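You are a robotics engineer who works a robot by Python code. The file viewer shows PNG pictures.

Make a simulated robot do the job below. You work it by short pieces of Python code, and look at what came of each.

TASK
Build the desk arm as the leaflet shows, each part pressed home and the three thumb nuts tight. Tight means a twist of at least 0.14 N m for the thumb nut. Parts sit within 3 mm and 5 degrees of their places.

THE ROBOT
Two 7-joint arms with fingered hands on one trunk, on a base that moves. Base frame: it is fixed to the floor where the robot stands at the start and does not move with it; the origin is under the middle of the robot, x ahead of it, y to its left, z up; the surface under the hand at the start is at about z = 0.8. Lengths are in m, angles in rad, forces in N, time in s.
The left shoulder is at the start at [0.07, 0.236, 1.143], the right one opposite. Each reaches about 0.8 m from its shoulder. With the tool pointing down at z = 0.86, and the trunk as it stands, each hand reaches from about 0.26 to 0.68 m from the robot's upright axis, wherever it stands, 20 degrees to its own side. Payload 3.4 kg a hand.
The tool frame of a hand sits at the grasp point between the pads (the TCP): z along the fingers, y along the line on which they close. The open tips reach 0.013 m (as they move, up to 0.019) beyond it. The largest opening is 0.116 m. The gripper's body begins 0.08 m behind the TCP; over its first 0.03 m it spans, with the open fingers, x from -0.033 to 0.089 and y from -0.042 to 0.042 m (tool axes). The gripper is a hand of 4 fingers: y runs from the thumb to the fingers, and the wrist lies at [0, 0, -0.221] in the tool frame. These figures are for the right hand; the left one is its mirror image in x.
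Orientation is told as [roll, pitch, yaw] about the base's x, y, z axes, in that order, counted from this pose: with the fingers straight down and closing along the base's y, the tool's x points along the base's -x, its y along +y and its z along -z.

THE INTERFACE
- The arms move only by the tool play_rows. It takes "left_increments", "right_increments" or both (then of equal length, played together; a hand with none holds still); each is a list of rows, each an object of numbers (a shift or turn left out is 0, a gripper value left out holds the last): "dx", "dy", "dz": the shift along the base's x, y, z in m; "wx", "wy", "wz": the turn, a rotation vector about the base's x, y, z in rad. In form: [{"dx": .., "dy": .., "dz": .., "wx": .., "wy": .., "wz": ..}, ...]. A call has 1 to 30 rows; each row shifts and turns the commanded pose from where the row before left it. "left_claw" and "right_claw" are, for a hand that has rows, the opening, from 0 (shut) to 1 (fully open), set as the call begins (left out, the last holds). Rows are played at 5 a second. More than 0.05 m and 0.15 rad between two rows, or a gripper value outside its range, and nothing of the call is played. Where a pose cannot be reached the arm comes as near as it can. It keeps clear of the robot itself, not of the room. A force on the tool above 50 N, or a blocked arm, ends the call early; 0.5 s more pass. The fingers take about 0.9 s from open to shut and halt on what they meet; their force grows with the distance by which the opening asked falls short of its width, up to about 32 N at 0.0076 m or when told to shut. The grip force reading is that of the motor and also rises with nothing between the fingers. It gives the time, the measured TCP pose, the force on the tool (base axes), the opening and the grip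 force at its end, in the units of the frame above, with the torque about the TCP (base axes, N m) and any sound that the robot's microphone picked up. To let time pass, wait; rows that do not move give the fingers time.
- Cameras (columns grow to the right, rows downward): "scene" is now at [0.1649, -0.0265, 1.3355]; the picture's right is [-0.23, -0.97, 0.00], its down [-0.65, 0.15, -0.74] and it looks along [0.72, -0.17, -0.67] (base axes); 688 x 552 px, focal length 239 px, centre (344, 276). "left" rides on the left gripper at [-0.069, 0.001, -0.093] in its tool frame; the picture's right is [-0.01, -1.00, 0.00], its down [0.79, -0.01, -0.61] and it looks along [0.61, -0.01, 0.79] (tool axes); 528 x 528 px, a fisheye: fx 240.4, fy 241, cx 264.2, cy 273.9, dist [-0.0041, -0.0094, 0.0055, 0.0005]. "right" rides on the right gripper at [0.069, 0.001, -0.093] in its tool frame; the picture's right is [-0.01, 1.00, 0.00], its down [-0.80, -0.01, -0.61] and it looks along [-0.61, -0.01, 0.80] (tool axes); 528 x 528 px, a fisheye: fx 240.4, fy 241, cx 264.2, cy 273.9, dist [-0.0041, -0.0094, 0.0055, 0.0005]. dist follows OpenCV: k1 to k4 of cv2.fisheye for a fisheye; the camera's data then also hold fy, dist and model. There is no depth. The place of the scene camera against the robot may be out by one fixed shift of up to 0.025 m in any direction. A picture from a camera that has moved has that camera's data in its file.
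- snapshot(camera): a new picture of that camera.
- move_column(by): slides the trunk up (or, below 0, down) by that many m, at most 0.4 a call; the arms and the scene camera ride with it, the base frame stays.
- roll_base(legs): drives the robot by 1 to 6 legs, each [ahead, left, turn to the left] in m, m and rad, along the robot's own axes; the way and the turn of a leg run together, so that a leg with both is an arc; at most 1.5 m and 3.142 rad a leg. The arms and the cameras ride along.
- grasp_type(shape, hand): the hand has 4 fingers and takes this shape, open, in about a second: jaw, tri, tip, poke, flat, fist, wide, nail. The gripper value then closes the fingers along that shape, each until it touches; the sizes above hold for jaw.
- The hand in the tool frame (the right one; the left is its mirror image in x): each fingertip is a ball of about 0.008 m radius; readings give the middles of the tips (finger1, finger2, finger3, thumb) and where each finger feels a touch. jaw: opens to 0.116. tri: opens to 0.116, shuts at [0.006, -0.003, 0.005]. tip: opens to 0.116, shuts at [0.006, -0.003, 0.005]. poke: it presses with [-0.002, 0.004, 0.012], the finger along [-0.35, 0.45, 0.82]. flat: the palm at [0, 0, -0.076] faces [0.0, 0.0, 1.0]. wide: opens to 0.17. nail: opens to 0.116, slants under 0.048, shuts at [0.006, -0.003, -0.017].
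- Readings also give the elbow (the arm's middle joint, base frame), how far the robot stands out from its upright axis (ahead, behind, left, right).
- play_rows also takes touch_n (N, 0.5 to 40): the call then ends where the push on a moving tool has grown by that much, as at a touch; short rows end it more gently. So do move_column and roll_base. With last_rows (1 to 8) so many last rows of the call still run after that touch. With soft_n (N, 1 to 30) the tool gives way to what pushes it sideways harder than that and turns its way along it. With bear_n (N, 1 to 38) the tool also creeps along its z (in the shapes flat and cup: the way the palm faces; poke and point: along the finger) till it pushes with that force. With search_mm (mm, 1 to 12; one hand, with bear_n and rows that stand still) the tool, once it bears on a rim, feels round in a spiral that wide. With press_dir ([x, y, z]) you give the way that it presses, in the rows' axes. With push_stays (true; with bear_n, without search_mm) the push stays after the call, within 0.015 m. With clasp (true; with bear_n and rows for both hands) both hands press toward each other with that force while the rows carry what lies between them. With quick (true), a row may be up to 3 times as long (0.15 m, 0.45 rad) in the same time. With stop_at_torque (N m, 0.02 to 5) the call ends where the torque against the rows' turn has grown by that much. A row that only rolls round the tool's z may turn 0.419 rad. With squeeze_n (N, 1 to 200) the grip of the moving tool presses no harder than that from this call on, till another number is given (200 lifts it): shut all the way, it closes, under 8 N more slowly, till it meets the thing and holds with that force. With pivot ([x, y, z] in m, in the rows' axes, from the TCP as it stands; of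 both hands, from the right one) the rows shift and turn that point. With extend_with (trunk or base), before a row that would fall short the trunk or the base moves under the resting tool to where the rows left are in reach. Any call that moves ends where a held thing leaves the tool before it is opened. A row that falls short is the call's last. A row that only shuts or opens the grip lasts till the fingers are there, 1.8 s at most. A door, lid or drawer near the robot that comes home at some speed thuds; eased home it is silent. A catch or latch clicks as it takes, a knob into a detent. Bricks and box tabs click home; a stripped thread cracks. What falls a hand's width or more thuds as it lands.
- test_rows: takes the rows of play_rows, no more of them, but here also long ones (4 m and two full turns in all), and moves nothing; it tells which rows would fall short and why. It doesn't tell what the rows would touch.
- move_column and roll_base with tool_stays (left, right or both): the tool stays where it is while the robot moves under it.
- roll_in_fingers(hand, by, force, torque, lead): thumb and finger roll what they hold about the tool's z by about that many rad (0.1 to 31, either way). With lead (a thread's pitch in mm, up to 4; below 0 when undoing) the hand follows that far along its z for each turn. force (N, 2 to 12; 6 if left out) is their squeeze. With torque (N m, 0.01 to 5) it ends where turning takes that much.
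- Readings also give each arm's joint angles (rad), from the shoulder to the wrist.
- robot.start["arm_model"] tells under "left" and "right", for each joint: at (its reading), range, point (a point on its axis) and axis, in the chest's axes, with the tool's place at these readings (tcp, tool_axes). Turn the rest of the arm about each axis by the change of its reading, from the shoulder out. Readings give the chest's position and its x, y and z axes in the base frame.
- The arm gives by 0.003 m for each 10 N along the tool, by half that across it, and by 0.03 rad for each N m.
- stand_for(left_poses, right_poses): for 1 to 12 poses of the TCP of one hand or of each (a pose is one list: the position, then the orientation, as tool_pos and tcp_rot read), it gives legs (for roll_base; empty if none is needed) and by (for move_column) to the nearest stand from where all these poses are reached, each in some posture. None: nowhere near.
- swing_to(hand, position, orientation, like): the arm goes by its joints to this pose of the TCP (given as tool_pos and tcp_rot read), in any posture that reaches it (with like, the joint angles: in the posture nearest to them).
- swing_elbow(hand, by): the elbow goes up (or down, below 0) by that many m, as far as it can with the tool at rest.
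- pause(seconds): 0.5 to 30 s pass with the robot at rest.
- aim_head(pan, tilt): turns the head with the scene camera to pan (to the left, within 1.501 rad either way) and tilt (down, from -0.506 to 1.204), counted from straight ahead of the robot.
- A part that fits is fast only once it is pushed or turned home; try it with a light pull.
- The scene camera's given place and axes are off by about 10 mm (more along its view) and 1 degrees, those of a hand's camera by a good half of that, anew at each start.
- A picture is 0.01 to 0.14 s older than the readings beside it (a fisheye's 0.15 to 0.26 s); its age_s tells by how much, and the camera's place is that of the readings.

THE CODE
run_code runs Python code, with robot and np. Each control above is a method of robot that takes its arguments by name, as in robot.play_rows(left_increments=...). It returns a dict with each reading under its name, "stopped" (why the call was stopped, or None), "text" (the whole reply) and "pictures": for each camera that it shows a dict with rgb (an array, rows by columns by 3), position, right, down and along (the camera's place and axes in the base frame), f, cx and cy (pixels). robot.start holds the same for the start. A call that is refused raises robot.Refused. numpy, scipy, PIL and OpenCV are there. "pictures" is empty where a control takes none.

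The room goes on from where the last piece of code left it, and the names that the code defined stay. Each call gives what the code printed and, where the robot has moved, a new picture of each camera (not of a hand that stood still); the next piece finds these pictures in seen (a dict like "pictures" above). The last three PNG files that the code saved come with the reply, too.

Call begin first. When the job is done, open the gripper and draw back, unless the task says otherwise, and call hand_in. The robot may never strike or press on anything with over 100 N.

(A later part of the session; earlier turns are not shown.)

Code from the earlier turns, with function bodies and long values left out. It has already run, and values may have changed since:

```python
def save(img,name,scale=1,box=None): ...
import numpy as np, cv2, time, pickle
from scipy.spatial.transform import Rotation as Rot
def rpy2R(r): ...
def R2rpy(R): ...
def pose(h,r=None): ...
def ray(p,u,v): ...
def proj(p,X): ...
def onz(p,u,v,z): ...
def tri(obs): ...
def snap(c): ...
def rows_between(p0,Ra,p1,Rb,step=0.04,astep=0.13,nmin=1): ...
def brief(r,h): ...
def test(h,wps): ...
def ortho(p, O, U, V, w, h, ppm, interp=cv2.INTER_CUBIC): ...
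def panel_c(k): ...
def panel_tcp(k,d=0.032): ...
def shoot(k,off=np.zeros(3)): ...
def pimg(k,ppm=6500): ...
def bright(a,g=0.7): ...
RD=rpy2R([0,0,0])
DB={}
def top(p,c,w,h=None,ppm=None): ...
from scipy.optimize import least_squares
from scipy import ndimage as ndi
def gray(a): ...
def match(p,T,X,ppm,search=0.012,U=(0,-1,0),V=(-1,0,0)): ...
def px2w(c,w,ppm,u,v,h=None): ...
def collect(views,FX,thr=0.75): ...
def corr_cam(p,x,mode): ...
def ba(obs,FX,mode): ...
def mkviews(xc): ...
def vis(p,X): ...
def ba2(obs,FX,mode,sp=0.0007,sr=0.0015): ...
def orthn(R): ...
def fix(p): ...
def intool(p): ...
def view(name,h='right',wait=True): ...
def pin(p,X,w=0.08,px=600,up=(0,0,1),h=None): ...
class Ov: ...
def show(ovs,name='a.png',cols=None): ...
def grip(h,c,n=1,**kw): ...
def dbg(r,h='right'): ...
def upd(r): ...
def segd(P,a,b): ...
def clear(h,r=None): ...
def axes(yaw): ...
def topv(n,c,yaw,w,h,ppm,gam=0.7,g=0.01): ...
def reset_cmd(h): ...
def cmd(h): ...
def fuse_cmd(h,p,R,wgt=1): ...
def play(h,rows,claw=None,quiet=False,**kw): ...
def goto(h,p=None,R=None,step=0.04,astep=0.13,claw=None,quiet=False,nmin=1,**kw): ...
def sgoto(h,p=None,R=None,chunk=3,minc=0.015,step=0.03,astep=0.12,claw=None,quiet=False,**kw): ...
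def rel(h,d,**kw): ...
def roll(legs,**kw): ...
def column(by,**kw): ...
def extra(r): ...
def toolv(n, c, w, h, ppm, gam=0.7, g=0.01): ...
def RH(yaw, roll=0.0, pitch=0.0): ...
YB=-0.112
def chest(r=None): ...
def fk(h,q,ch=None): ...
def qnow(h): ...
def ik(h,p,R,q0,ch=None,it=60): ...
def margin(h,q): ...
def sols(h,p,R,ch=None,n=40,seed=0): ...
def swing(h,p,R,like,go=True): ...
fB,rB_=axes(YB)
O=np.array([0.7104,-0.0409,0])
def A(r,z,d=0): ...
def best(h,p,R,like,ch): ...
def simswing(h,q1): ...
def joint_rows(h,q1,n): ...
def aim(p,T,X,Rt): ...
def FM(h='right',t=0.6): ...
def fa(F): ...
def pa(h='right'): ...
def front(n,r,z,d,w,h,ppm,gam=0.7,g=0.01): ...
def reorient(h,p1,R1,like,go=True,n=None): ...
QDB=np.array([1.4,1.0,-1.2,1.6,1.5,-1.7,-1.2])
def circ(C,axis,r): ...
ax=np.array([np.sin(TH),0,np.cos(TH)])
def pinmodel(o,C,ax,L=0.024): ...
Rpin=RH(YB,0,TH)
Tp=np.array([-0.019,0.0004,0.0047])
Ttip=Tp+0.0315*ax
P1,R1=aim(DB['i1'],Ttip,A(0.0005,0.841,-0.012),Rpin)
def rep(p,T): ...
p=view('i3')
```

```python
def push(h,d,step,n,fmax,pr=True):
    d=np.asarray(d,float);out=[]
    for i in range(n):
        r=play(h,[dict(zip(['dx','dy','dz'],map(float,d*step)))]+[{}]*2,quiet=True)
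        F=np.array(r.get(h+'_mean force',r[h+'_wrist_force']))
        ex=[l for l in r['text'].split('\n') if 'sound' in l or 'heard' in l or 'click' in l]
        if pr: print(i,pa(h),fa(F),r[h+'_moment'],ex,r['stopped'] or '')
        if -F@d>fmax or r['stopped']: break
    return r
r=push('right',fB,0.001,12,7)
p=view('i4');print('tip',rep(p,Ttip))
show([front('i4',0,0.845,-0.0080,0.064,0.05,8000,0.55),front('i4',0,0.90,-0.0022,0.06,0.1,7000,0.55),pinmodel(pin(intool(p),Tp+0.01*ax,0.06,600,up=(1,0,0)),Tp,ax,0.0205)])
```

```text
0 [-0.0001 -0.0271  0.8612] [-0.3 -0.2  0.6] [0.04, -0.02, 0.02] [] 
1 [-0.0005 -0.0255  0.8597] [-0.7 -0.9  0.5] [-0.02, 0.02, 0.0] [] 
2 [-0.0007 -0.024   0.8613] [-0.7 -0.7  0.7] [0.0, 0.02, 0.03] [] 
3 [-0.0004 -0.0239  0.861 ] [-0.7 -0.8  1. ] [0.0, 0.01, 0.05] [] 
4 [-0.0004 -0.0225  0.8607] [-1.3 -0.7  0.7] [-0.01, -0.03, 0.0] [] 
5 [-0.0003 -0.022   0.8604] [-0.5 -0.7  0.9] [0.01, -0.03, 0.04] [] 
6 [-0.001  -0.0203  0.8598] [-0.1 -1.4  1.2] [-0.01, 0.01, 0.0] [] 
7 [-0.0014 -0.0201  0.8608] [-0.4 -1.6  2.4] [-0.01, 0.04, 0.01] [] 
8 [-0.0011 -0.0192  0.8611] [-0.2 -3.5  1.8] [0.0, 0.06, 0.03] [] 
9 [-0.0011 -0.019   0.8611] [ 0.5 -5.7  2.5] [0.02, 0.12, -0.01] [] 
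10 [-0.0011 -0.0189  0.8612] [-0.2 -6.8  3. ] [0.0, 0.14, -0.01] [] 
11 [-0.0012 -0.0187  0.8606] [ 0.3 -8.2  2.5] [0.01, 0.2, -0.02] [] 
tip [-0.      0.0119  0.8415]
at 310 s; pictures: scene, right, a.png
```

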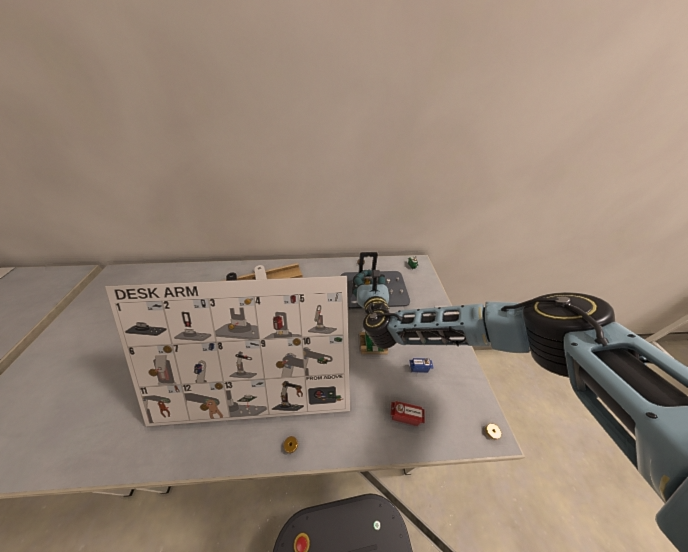

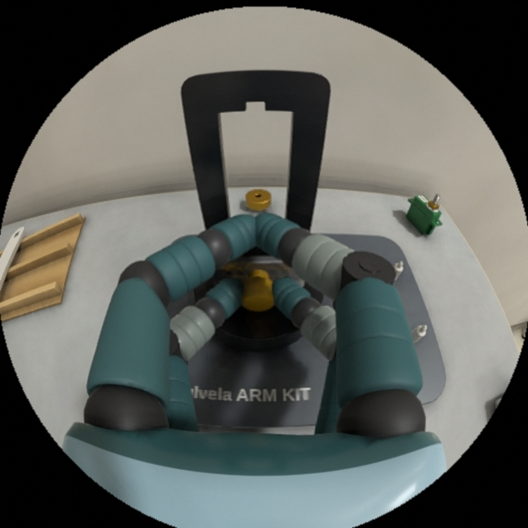

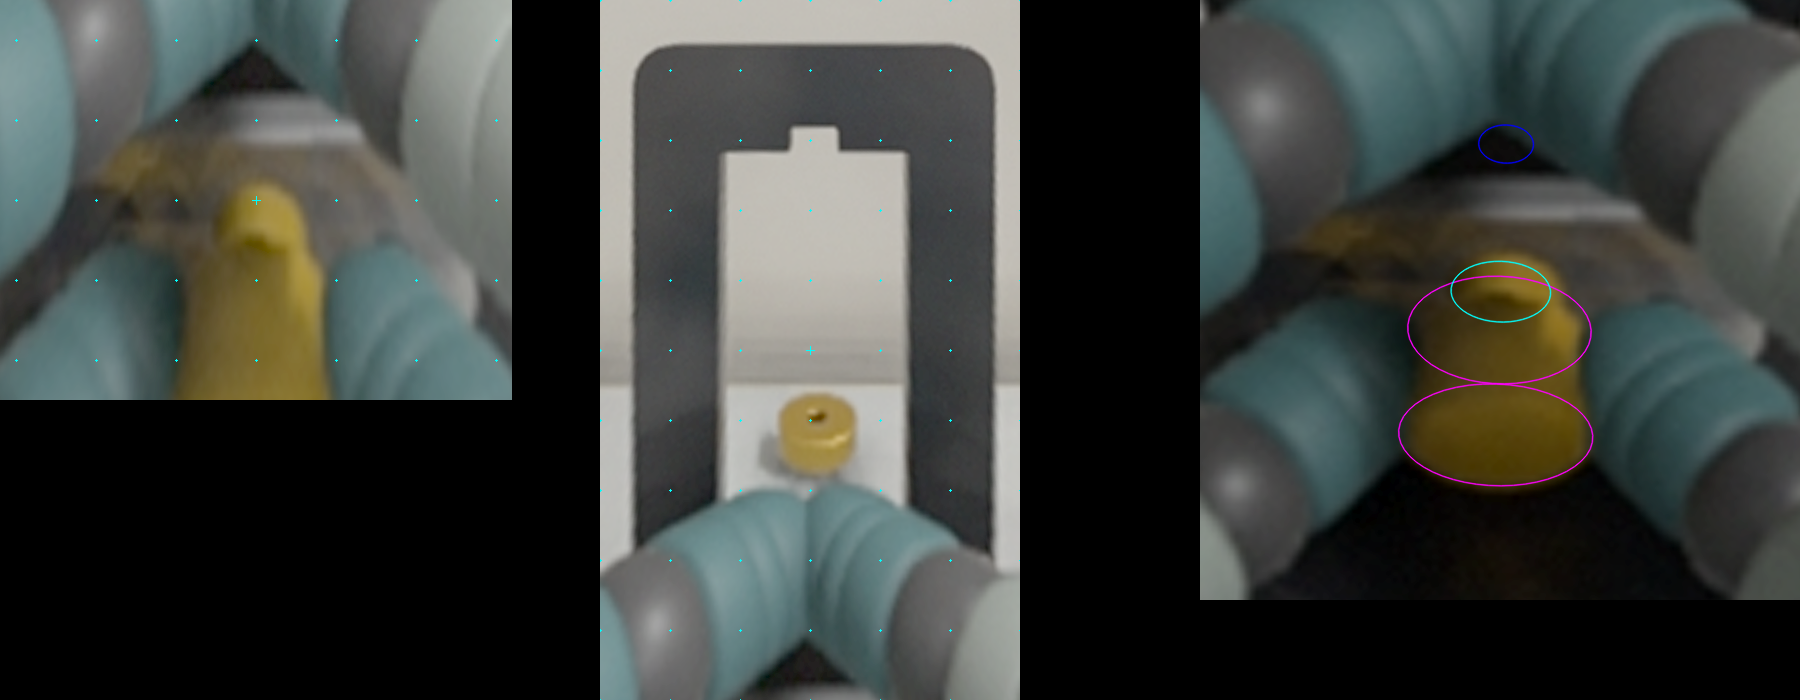

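```python
r=push('right',fB,0.001,6,14); print(extra(r))
p=view('i5');print('tip',rep(p,Ttip))
r=push('right',-fB,0.0015,9,2.5); print(extra(r))
p=view('i6');print('tip',rep(p,Ttip))
show([front(n,0,0.875,-0.0080,0.064,0.1,7000,0.55) for n in ['i4','i5','i6']])
```

```text
0 [-0.0012 -0.0185  0.8606] [  1.1 -10.5   2.3] [0.03, 0.2, -0.02] [] 
1 [-0.0014 -0.0182  0.8606] [  0.9 -12.8   2.4] [-0.02, 0.26, -0.07] [] 
2 [-0.0014 -0.0182  0.8606] [  0.5 -13.4   2.1] [-0.01, 0.26, 0.01] [] 
3 [-0.0001 -0.0185  0.8609] [  1.4 -15.1   2.4] [0.05, 0.26, -0.01] [] 
left_mean force: [0.04, 0.01, 0.04] | right_mean force: [-15.16, 0.25, 2.38] | right_touch: [-, [-0.0195, 0.0089, 0.0038], [-0.019, -0.0081, 0.0047], -] | right zturn: [5.934, -0.698]
tip [0.0002 0.0127 0.8414]
0 [-0.0001 -0.0186  0.8609] [  1.5 -13.8   2.5] [0.02, 0.22, -0.03] [] 
1 [-0.0001 -0.0189  0.8609] [  1.2 -11.1   2.6] [0.0, 0.2, -0.01] [] 
2 [-0.0005 -0.0198  0.8617] [ 0.3 -7.8  2.4] [0.0, 0.15, 0.0] [] 
3 [-0.0005 -0.02    0.8616] [ 0.1 -5.6  2.3] [0.01, 0.1, 0.0] [] 
4 [-0.0007 -0.0191  0.8603] [ 0.2 -2.6  2. ] [-0.02, 0.06, 0.02] [] 
5 [-0.0006 -0.0195  0.8601] [-0.1 -0.5  1.5] [0.06, -0.01, 0.03] [] 
6 [-0.0017 -0.0209  0.8606] [-0.4  1.3  1.9] [0.06, -0.02, -0.01] [] 
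7 [-0.0004 -0.0221  0.862 ] [-0.9  0.9  1.2] [0.03, 0.0, 0.02] [] 
8 [-0.0004 -0.0258  0.8612] [0.2 0.3 0.3] [0.01, 0.01, -0.03] [] 
left_mean force: [-0.32, -0.2, -0.32] | right_mean force: [0.25, -0.26, 0.32] | right_touch: [-, [-0.0188, 0.0096, 0.0047], [-0.0186, -0.0086, 0.0051], -] | right zturn: [6.109, -0.698]
tip [0.0002 0.0061 0.842 ]
at 320 s; pictures: scene, right, a.png
```

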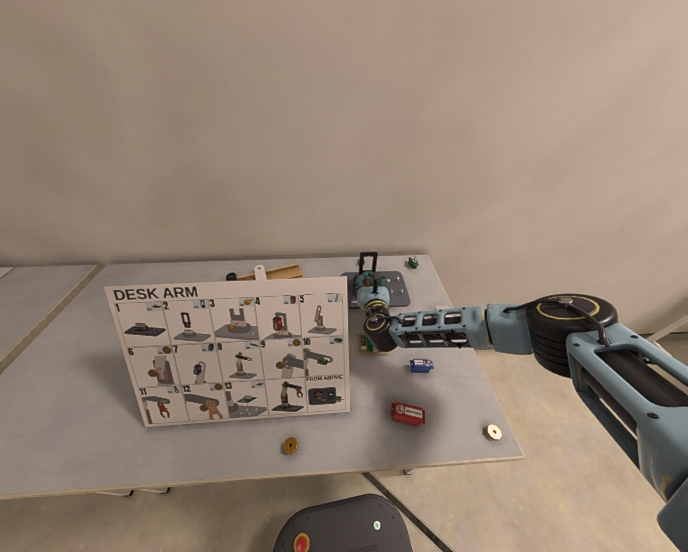

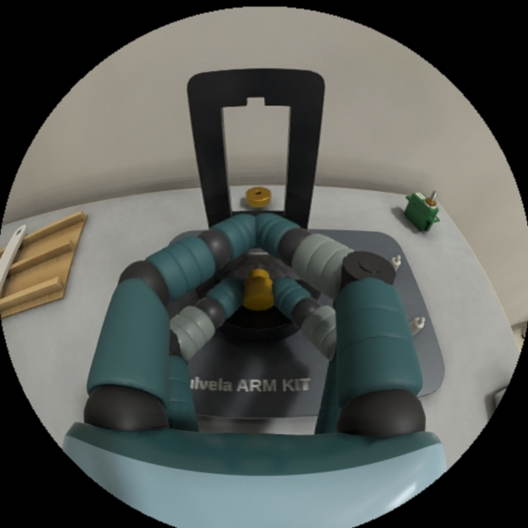

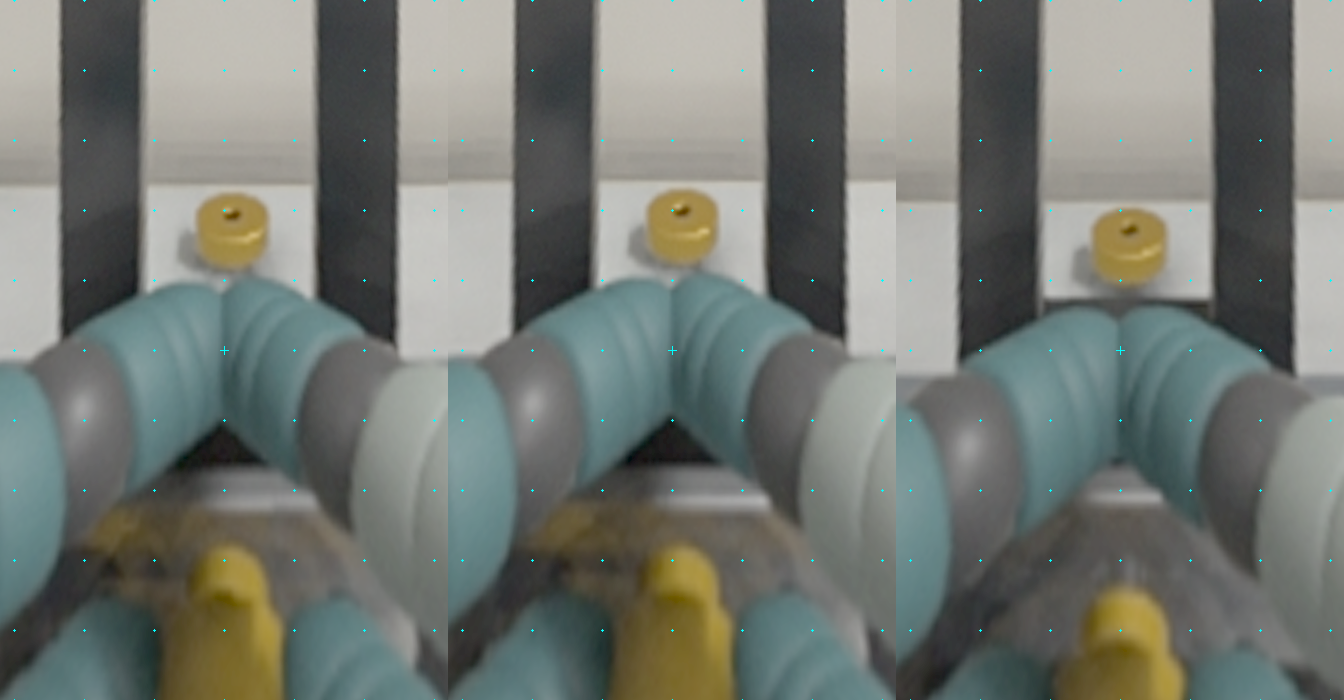

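```python
rel('right',0.006*fB+[0,0,0.0005],step=0.001,quiet=True,squeeze_n=32)
r=push('right',fB,0.0015,11,24); print(extra(r))
p=view('i7');print('tip',rep(p,Ttip))
show([front(n,0,0.85,-0.0080,0.04,0.04,14000,0.55,0.005) for n in ['i5','i7']]+[front('i7',0,0.90,-0.0022,0.06,0.1,7000,0.55)])
```

```text
0 [-0.0006 -0.019   0.862 ] [ 1.1 -4.9 -0.4] [0.01, 0.13, -0.01] [] 
1 [-0.0021 -0.0176  0.862 ] [ 1.1 -8.  -0.5] [0.02, 0.18, 0.04] [] 
2 [-0.0022 -0.0175  0.862 ] [  0.3 -10.7  -0.6] [0.07, 0.23, 0.01] [] 
3 [-0.0016 -0.0163  0.8603] [  0.6 -12.8  -1. ] [0.01, 0.23, -0.02] [] 
4 [-0.0009 -0.016   0.8615] [  0.6 -11.6  -0.4] [0.02, 0.22, -0.05] [] 
5 [-0.001  -0.0159  0.8613] [  1.2 -13.    0.6] [0.01, 0.26, -0.05] [] 
6 [-0.0013 -0.0121  0.8617] [  0.3 -12.8  -0.2] [0.03, 0.17, -0.04] [] 
7 [-0.0012 -0.0119  0.8617] [ -0.7 -12.9  -0.6] [0.06, 0.23, -0.02] [] 
8 [-0.0011 -0.0111  0.8617] [ -0.4 -13.1   1.1] [0.0, 0.21, -0.07] [] 
9 [-0.0027 -0.0083  0.8616] [ -0.6 -13.7   1.5] [0.02, 0.24, -0.06] [] 
10 [-0.0022 -0.0072  0.8615] [ -0.9 -13.1   1. ] [0.02, 0.24, -0.04] [] 
left_mean force: [-0.03, -0.13, 0.13] | right_mean force: [-12.88, 2.37, 1.02] | right_touch: [-, [-0.0181, 0.0091, 0.0053], [-0.0189, -0.0091, 0.0043], -] | right zturn: [5.934, -0.698]
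tip [-0.0011  0.025   0.8418]
at 331 s; pictures: scene, right, a.png
```

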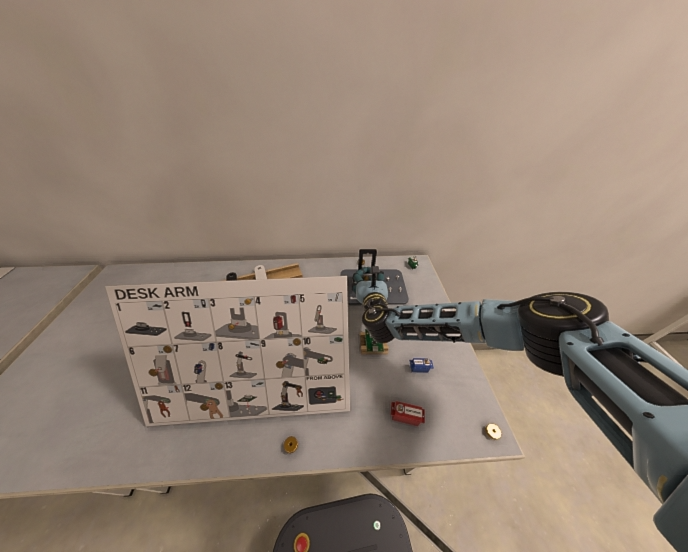

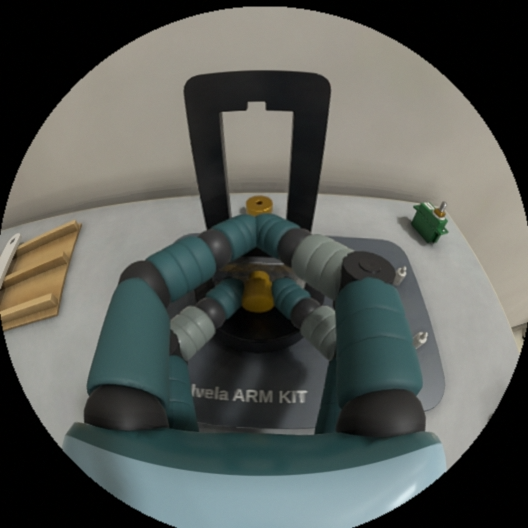

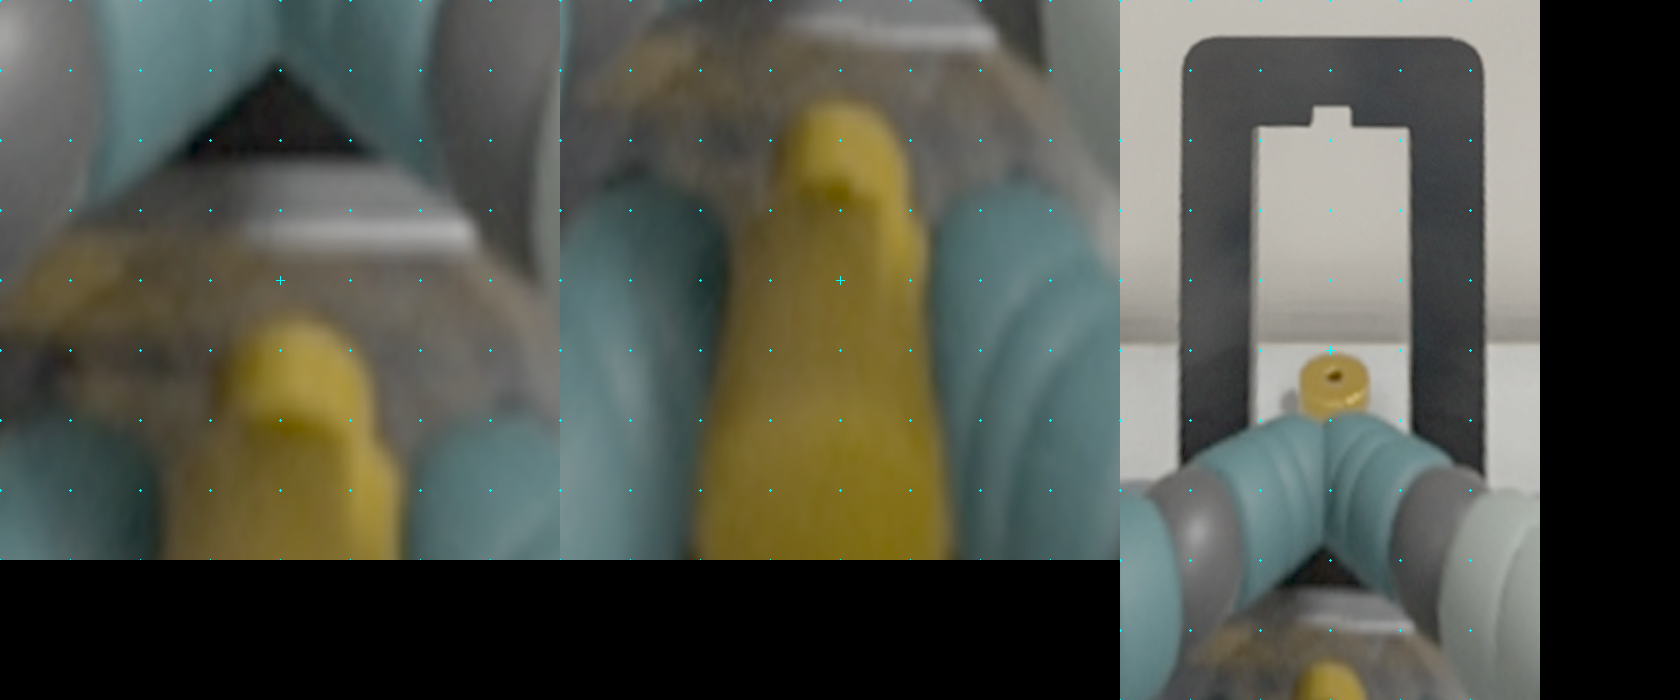

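```python
r=push('right',-fB,0.0015,3,2.5)
grip('right',0.35,n=2,quiet=True)
sgoto('right',cmd('right')[0]-0.03*fB+[0,0,0.005],quiet=True,step=0.01)
sgoto('right',A(0.0,0.89,-0.04),RH(YB,0,0.1),claw=1.0,quiet=True); view('j1')
sgoto('right',A(0.07,0.93,-0.03),RH(YB,0,0.3),quiet=True); view('j2')
sgoto('right',A(0.07,0.98,-0.01),RH(YB,0,0.3),quiet=True); view('j3')
show([topv(n,A(0.04,0.809,0.013),YB,0.24,0.2,2600) for n in ['b4','j1','j2','j3']],cols=2)
```

```text
0 [-0.0018 -0.0075  0.861 ] [-1.  -8.5  0.6] [0.02, 0.14, -0.03] [] 
1 [-0.0015 -0.0077  0.8612] [-1.  -5.6 -0. ] [0.04, 0.1, -0.01] [] 
2 [-0.0018 -0.0071  0.8616] [-1.1 -2.8  0.4] [0.03, 0.06, 0.01] []
at 340 s; pictures: scene, right, a.png
```

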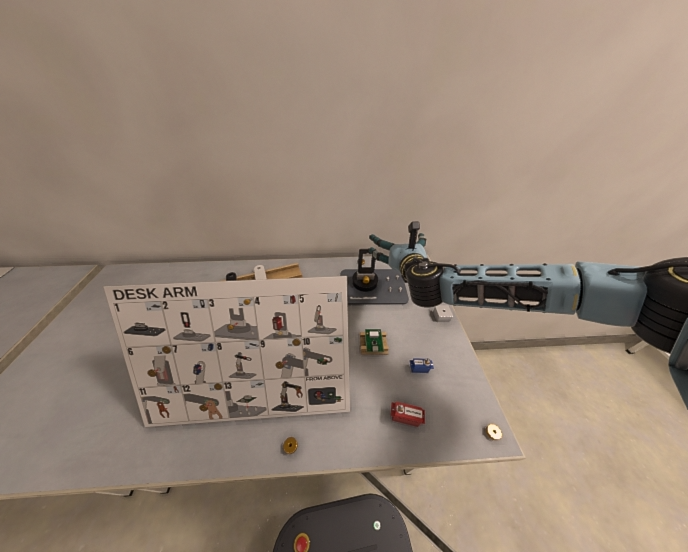

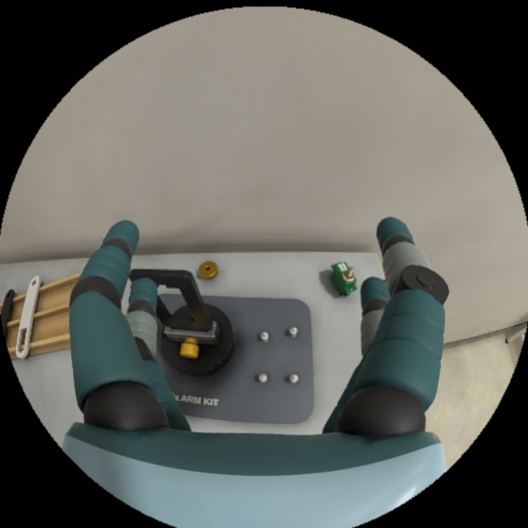

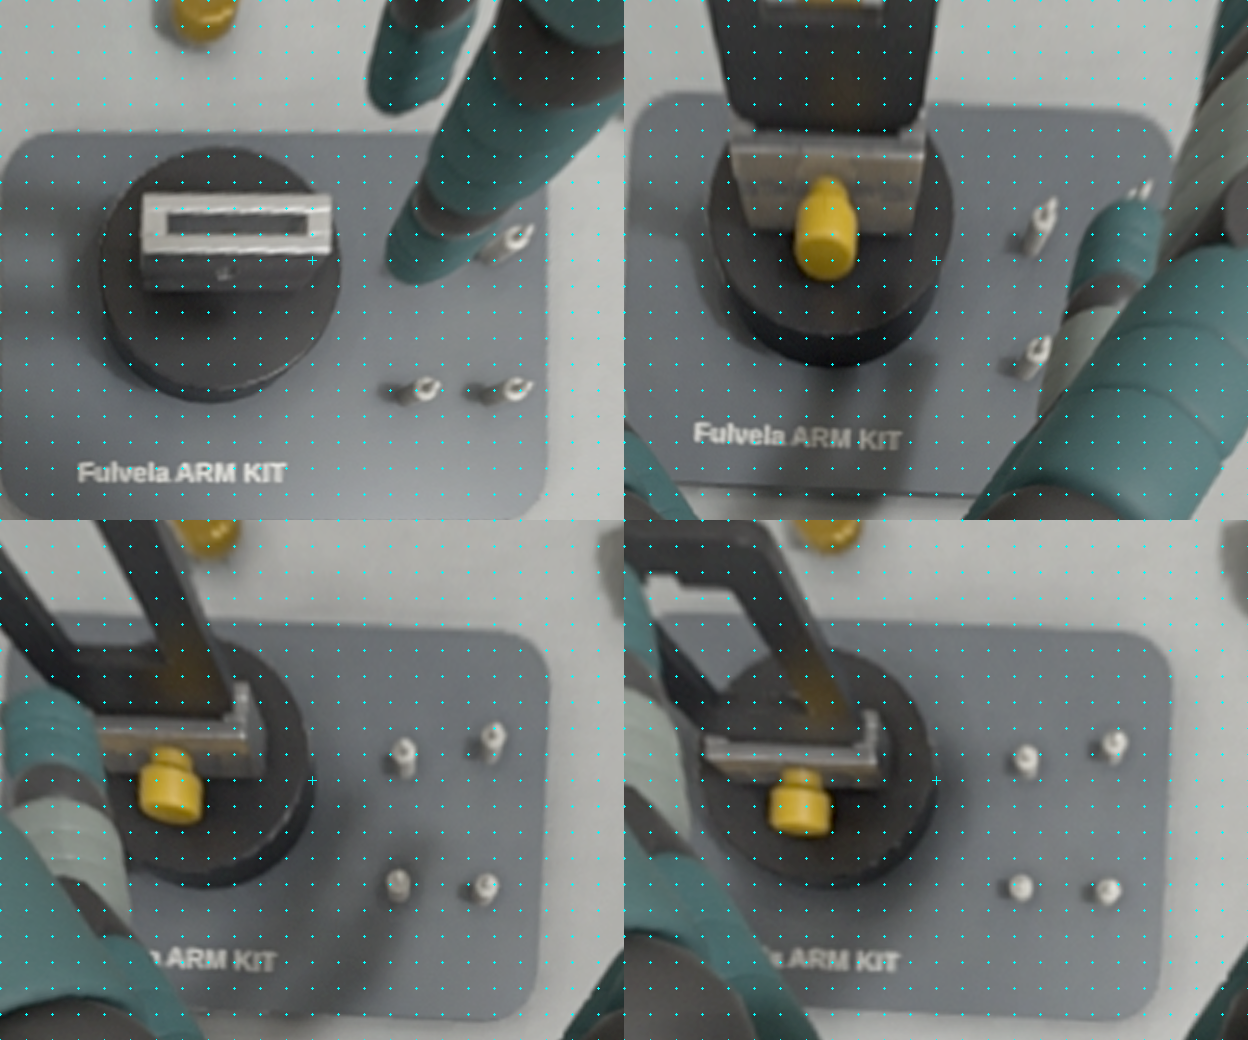

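```python
sgoto('right',A(0.12,0.99,-0.07),RH(YB,0,0.3),quiet=True)
sgoto('right',[0.64,-0.25,0.99],RH(YB,0,0.25),quiet=True,claw=0.0,squeeze_n=10)
reorient('right',[0.56,-0.24,0.96],rpy2R([0,0,-0.08]),QDB)
sgoto('right',A(0.10,0.87,-0.115),quiet=True)
goto('right',A(0.10,0.8175,-0.115),step=0.005,touch_n=3)
p=view('j4')
show([topv('j4',A(0.08,0.809,-0.06),YB,0.16,0.16,4000)])
```

```text
q1 [ 1.35  0.99 -1.26  1.37  1.43 -1.67 -1.14] err 0.0
leaf 0.188 asm 0.229 wrist z 1.052 every row is in reach
t=354.9 right p=[0.56, -0.2375, 0.9585] rpy=[0.003, 0.004, -0.077] F=[0.6, -0.8, 0.1] M=[0.0, -0.01, -0.02] w=0.0 g=10.0 stop=None right zturn: [4.189, -1.745]
[ 1.349  1.004 -1.264  1.403  1.435 -1.669 -1.124]
t=361.6 right p=[0.5853, -0.1262, 0.8183] rpy=[0.001, 0.004, -0.077] F=[0.9, 0.1, -0.2] M=[0.02, 0.01, -0.01] w=0.0 g=9.9 stop=None right zturn: [4.014, -1.92]
at 364 s; pictures: scene, right, a.png
```

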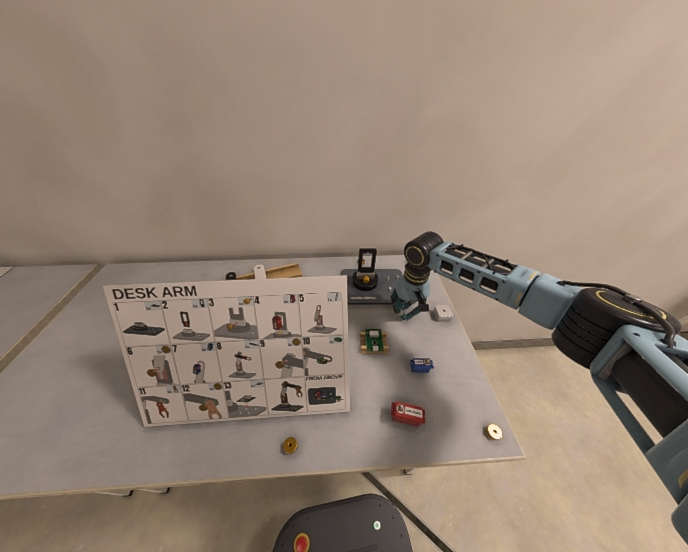

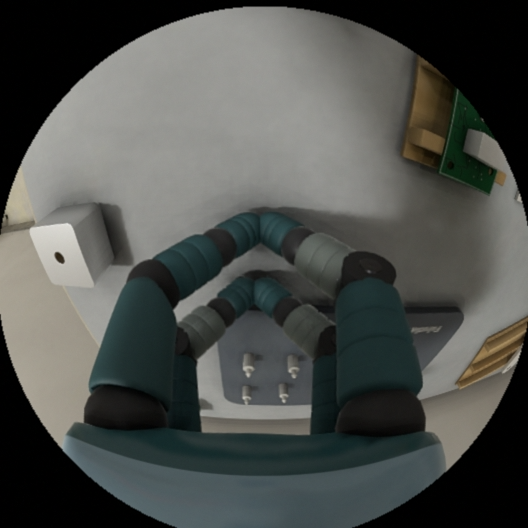

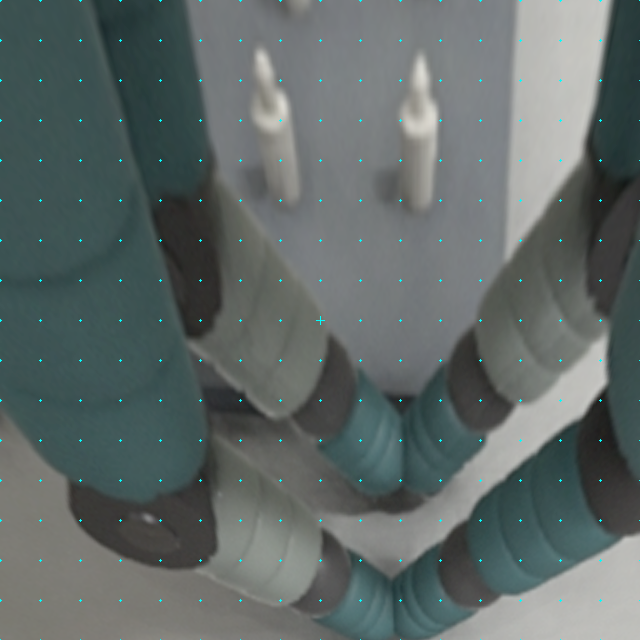

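```python
r=push('right',fB,0.004,8,16)
rel('right',-0.02*fB,step=0.01,quiet=True)
sgoto('right',A(0.10,0.90,-0.10),claw=1.0,quiet=True); view('j5')
sgoto('right',A(0.05,0.90,-0.10),quiet=True); view('j6')
show([topv(n,A(0.04,0.809,0.013),0,0.26,0.2,2600,g=0.02) for n in ['j5','j6']])
```

```text
0 [ 0.0993 -0.1104  0.8167] [ 0.1 -0.2 -0.2] [0.02, 0.01, 0.0] [] 
1 [ 0.0988 -0.107   0.8165] [-0.1  0.2  0.2] [0.01, -0.06, 0.02] [] 
2 [ 0.0999 -0.1041  0.8164] [ 0.5 -2.9  0.2] [0.02, 0.03, 0.0] [] 
3 [ 0.0986 -0.1025  0.8161] [  0.7 -10.3   1. ] [0.0, 0.07, -0.05] [] 
4 [ 0.1007 -0.0988  0.8172] [  2.2 -11.6   2.1] [0.0, 0.08, -0.07] [] 
5 [ 0.1001 -0.0958  0.8185] [  3.2 -13.3   4.2] [-0.03, 0.02, -0.13] [] 
6 [ 0.1012 -0.0911  0.8207] [  2.5 -15.1   7.2] [-0.02, 0.05, -0.15] [] 
7 [ 0.0999 -0.0862  0.8205] [  3.  -13.4   8.6] [-0.06, -0.07, -0.06] []
at 380 s; pictures: scene, right, a.png
```

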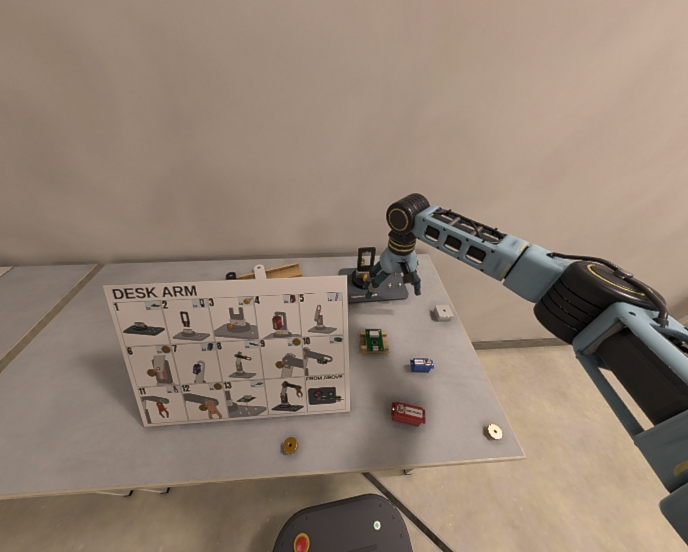

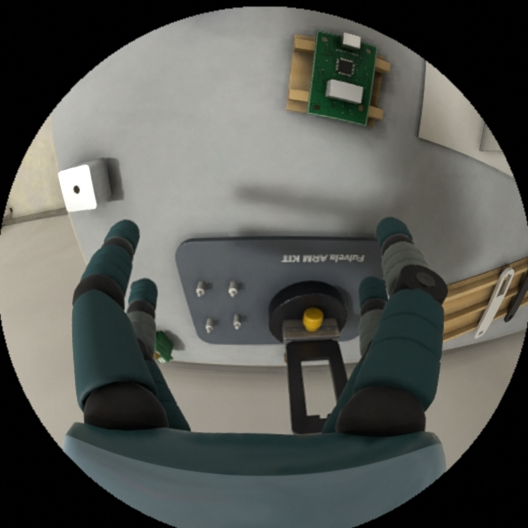

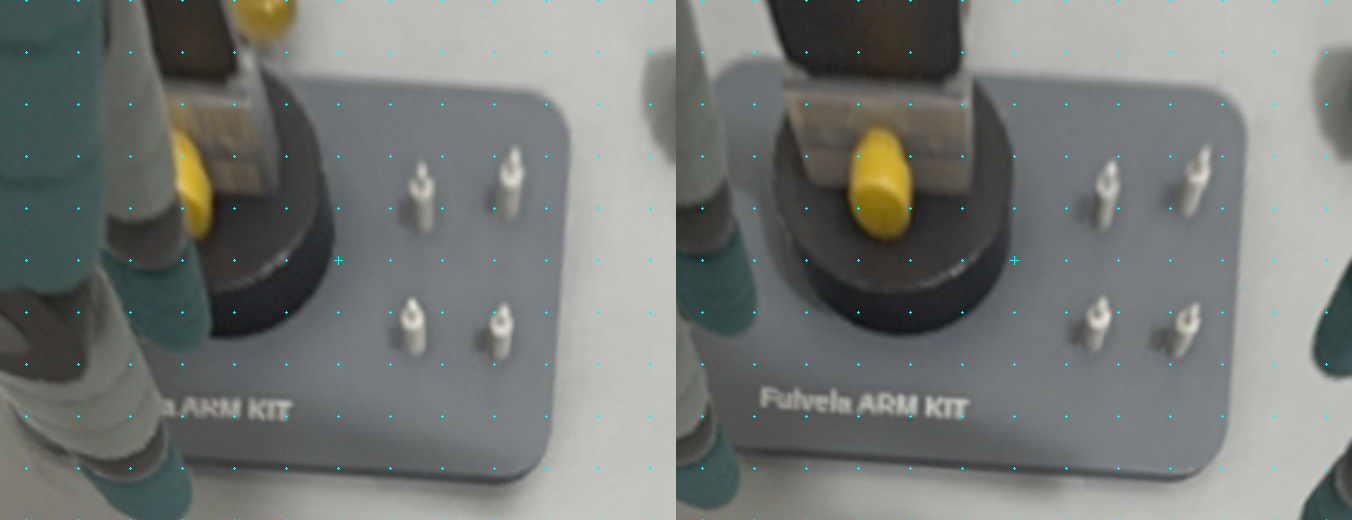

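```python
def samp(poly,ds=0.002,closed=False):
    P=np.array(poly,float)
    if closed: P=np.vstack([P,P[:1]])
    pts=[];tan=[]
    for a,b in zip(P[:-1],P[1:]):
        L=np.linalg.norm(b-a)
        if L<1e-6: continue
        n=max(1,int(round(L/ds)))
        for i in range(n): pts.append(a+(b-a)*(i+0.5)/n);tan.append((b-a)/L)
    return np.array(pts),np.array(tan)
def model(*polys,ds=0.002):
    o=[samp(p,ds) for p in polys]; return np.vstack([a for a,b in o]),np.vstack([b for a,b in o])
def teal(rgb):
    a=rgb.astype(float);s=a.sum(2)+1
    m=((a[...,1]-a[...,0])/s>0.055)&((a[...,2]-a[...,0])/s>0.05)&(np.abs(a[...,2]-a[...,1])/s<0.07)
    return ndi.binary_dilation(ndi.binary_opening(m,iterations=1),iterations=3)
def edgefit(views,mod,p0,R0_,dof=(1,1,1,1,1,1),rng=(5,3,2,1.5),prior=(0.004,0.05),mask=True,ret=False):
    """model pose: X=p+R@m. dof: shift along model axes, turn about model axes"""
    pts,tan=mod;dof=np.array(dof,bool);x=np.zeros(6)
    def posef(x): return p0+R0_@x[:3],R0_@Rot.from_rotvec(x[3:]).as_matrix()
    ims=[ndi.gaussian_filter(np.sqrt(v['rgb'].astype(float)),(0.5,0.5,0)) for v in views]
    ms=[teal(v['rgb']) if mask else np.zeros(v['rgb'].shape[:2],bool) for v in views]
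    for k in rng:
        p,R=posef(x);data=[]
        for v,im,m in zip(views,ims,ms):
            X=p+pts@R.T;uv=proj(v,X);t=proj(v,X+1e-4*tan@R.T)-uv;t/=np.linalg.norm(t,axis=1)[:,None];n=np.c_[-t[:,1],t[:,0]]
            s=np.arange(-k-1,k+1.01,0.25);Q=uv[:,None]+s[None,:,None]*n[:,None]
            I=np.stack([ndi.map_coordinates(im[...,c],[Q[...,1],Q[...,0]],order=1,mode='nearest') for c in range(3)],-1)**2
            g=np.linalg.norm(I[:,4:]-I[:,:-4],axis=2);sg=s[2:-2]
            j=(g*np.exp(-(sg/(1.5*k))**2)).argmax(1);off=np.zeros(len(j));
            for i,jj in enumerate(j):
                lo,hi=max(0,jj-3),min(len(sg),jj+4);w=np.maximum(g[i,lo:hi]-0.5*g[i,jj],0)+1e-9;off[i]=(w*sg[lo:hi]).sum()/w.sum()
            gm=g[np.arange(len(j)),j]
            ui=np.clip(np.round(uv).astype(int),0,[v['rgb'].shape[1]-1,v['rgb'].shape[0]-1])
            ok=(gm>7)&(np.abs(off)<k+0.3)&~m[ui[:,1],ui[:,0]]
            if v.get('model')=='fisheye': ok&=np.hypot(uv[:,0]-264,uv[:,1]-274)<258
            data.append((v,ok,n[ok],(uv+off[:,None]*n)[ok],np.minimum(gm[ok]/25,1)))
        def f(y):
            xx=np.zeros(6);xx[dof]=y;p,R=posef(xx)
            return np.concatenate([w*((proj(v,p+pts[ok]@R.T)-e)*n).sum(1)/0.4 for v,ok,n,e,w in data]+[xx[:3]/prior[0],xx[3:]/prior[1]])
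        s_=least_squares(f,x[dof],loss='cauchy',x_scale=0.001);x=np.zeros(6);x[dof]=s_.x
    res=s_.fun[:-6]*0.4
    print('fit dx',np.round(x[:3]*1000,2),'mm rot',np.round(np.degrees(x[3:]),2),'deg n',len(res),'/',len(pts)*len(views),'med px',round(float(np.median(np.abs(res))),2))
    return posef(x)
def draw(o,mod,p,R,col=(255,0,255)):
    for q in o.px(p+mod[0]@R.T): cv2.circle(o.im,(int(round(q[0]*16)),int(round(q[1]*16))),16,col,-1,cv2.LINE_AA,4)
    return o
# assembly frame: axes (right, back, up), origin under the socket's middle at z=0
def RA(yaw): f,r=axes(yaw); return np.column_stack([r,f,[0,0,1.]])
zp=0.809
M_plate=model([[-0.058,0.062,zp],[0.108,0.062,zp]],[[0.130,0.04,zp],[0.130,-0.066,zp]],[[-0.08,0.04,zp],[-0.08,-0.066,zp]],[[-0.058,-0.088,zp],[0.108,-0.088,zp]],ds=0.004)
for n in ['b3','b4','b5']: pp,RR=edgefit([DB[n]],M_plate,O,RA(YB),(1,1,1,0,0,1))
show([draw(topv(n,A(0.025,0.809,-0.013),YB,0.23,0.17,3500,g=0),M_plate,O,RA(YB)) for n in ['b3','b5']])
```

```text
fit dx [0.13 1.31 0.2 ] mm rot [ 0.    0.   -0.18] deg n 105 / 138 med px 0.13
fit dx [ 0.75  0.62 -0.32] mm rot [0.   0.   0.26] deg n 113 / 138 med px 0.18
fit dx [-0.    0.66  0.32] mm rot [ 0.    0.   -0.12] deg n 128 / 138 med px 0.12
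at 380 s; pictures: a.png
```

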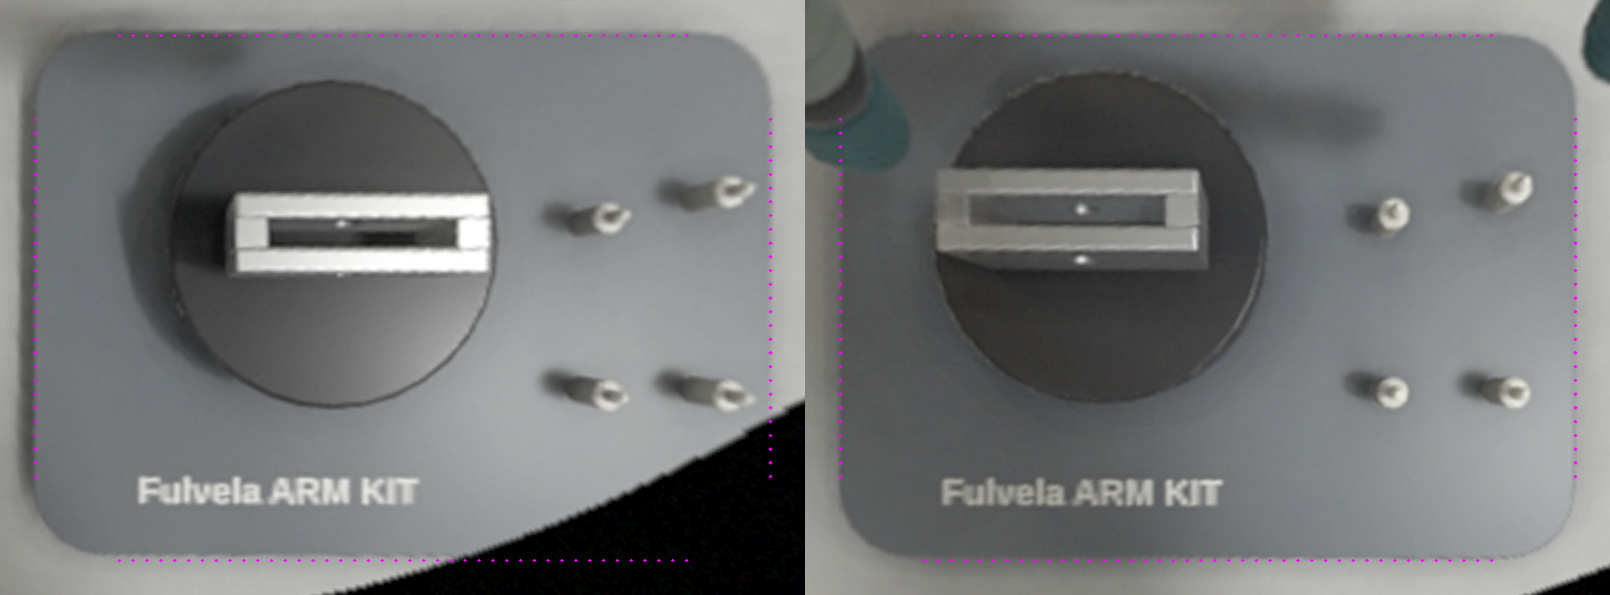

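```python
M_plate=model([[-0.058,0.0627,zp],[0.108,0.0627,zp]],[[0.1303,0.04,zp],[0.1303,-0.066,zp]],[[-0.0797,0.04,zp],[-0.0797,-0.066,zp]],[[-0.058,-0.0868,zp],[0.108,-0.0868,zp]],ds=0.004)
def setframe(p,R):
    global O,YB,fB,rB_
    O=np.array([p[0],p[1],0.]);YB=float(np.arctan2(R[1,1],R[0,1]));fB,rB_=axes(YB);print('frame',O,round(YB,4))
pp,RR=edgefit([DB['j5'],DB['j6']],M_plate,np.array([0.7285,-0.039,0]),RA(-0.062),(1,1,0,0,0,1),rng=(8,5,3,2,1.5),prior=(0.01,0.1))
setframe(pp,RR)
ASM=np.array([A(0,z) for z in np.arange(0.83,0.95,0.02)])
o0=draw(topv('j6',A(0.025,0.809,-0.013),YB,0.23,0.17,3000,g=0),M_plate,O,RA(YB))
sgoto('right',[0.5,-0.12,0.94],RD,quiet=True)
sgoto('right',[0.385,-0.06,0.895],RD); view('r1')
sgoto('right',[0.335,-0.06,0.895],RD); view('r2')
show([o0,topv('r1',[0.326,-0.045,0.842],0,0.1,0.1,5100),topv('r2',[0.326,-0.045,0.842],0,0.1,0.1,5100)])
```

```text
fit dx [-0.38 -1.65  0.  ] mm rot [ 0.    0.   -0.32] deg n 215 / 276 med px 0.38
frame [ 0.7269 -0.0385  0.    ] -0.0676
t=383.7 right p=[0.3852, -0.0583, 0.8943] rpy=[0.004, -0.004, -0.002] F=[-0.5, 0.5, 0.2] M=[0.02, 0.0, -0.01] w=0.1157 g=0.0 stop=None right zturn: [3.491, -2.618] {'up': 0.36, 'fore': 0.115, 'hand': 0.073, 'cam': 0.147, 'ez': 0.254, 'wz': 0.259}
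t=385.1 right p=[0.3346, -0.0604, 0.8963] rpy=[0.004, -0.002, -0.002] F=[0.4, 0.4, 0.2] M=[-0.01, 0.01, -0.01] w=0.1157 g=0.1 stop=None right zturn: [3.316, -2.618] {'up': 0.367, 'fore': 0.152, 'hand': 0.094, 'cam': 0.182, 'ez': 0.258, 'wz': 0.261}
at 386 s; pictures: scene, right
```

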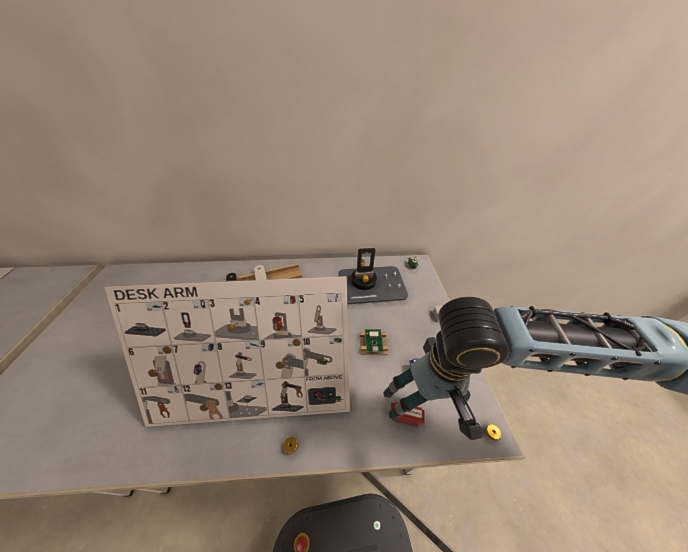

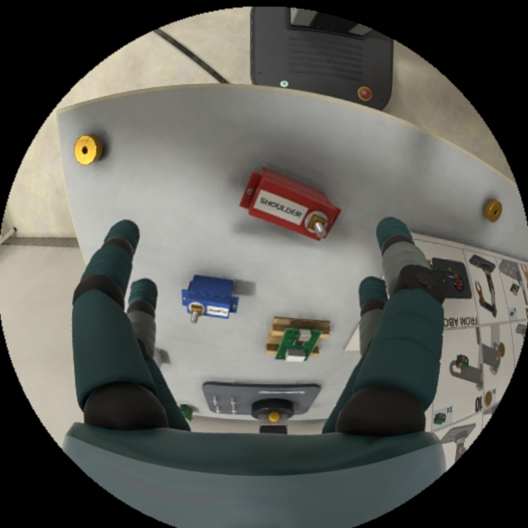

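View /workdir/runs/start0/a.png

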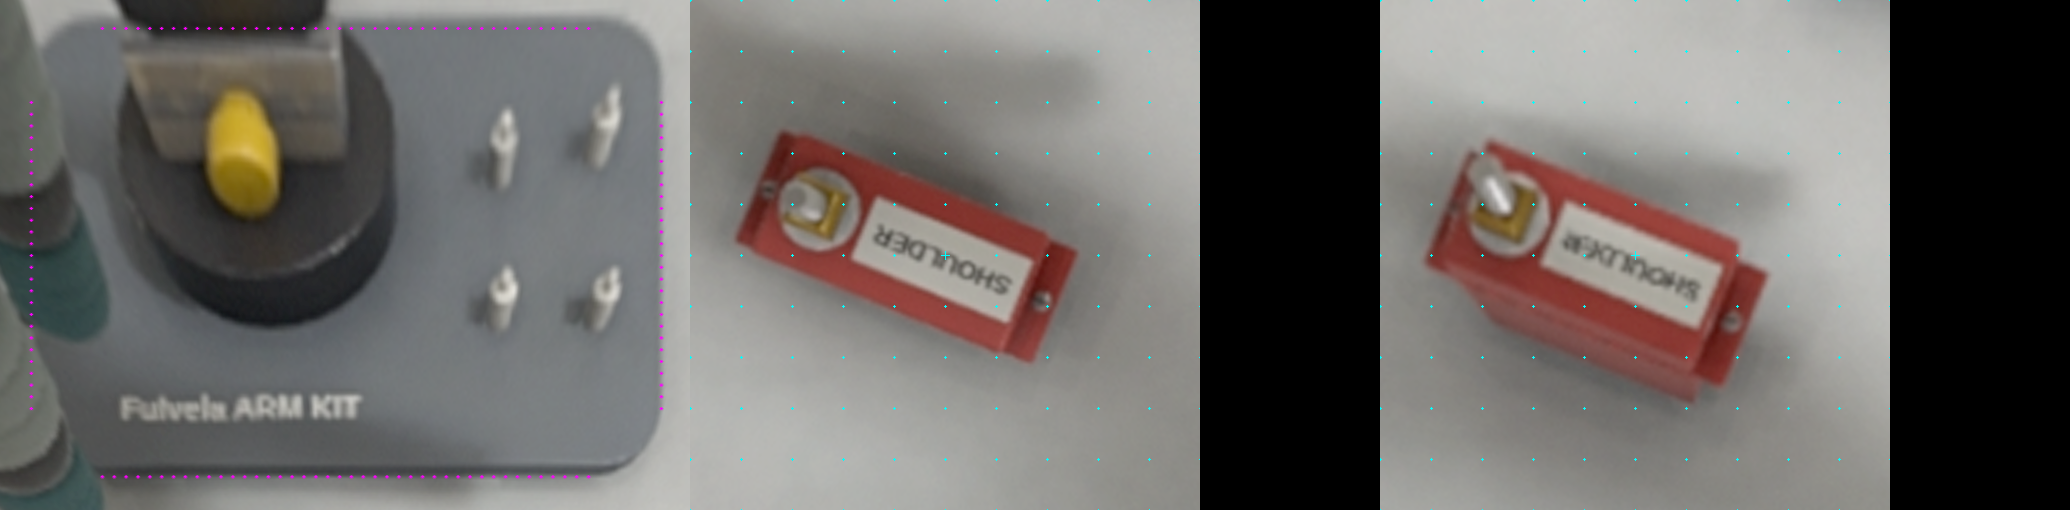

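```python
a=topv('r1',[0.326,-0.045,0.842],0,0.1,0.1,5100);b=topv('r2',[0.326,-0.045,0.842],0,0.1,0.1,5100)
print('label c1',tri([a.uv(1034-690,260),b.uv(1722-1380,268)]),'c2',tri([a.uv(851-690,259),b.uv(1541-1380,265)]))
print('flange screw',tri([a.uv(1041-690,301),b.uv(1731-1380,321)]),'corner',tri([a.uv(1077-690,250),b.uv(1769-1380,273)]))
print('stud',tri([a.uv(797-690,197),b.uv(1484-1380,168)]))
yr=1.181;fr,rr=axes(yr);Cr=np.array([0.329,-0.037,0.825])
ovs=[Ov(DB[n],Cr+0.0125*s*rr,-s*fr*-1,[0,0,-1],0.09,0.085,6000).grid() for n,s in [('r2',-1),('c3',1),('c7',1)]]
show(ovs)
```

```text
label c1 (array([ 0.3253, -0.0625,  0.8375]), [0.0002, 0.0002]) c2 (array([ 0.3254, -0.0259,  0.8386]), [0.0, 0.0])
flange screw (array([ 0.317 , -0.0645,  0.83  ]), [0.0001, 0.0001]) corner (array([ 0.3279, -0.0725,  0.828 ]), [0.0002, 0.0002])
stud (array([ 0.3354, -0.0197,  0.8564]), [0.0002, 0.0002])
at 386 s; pictures: a.png
```

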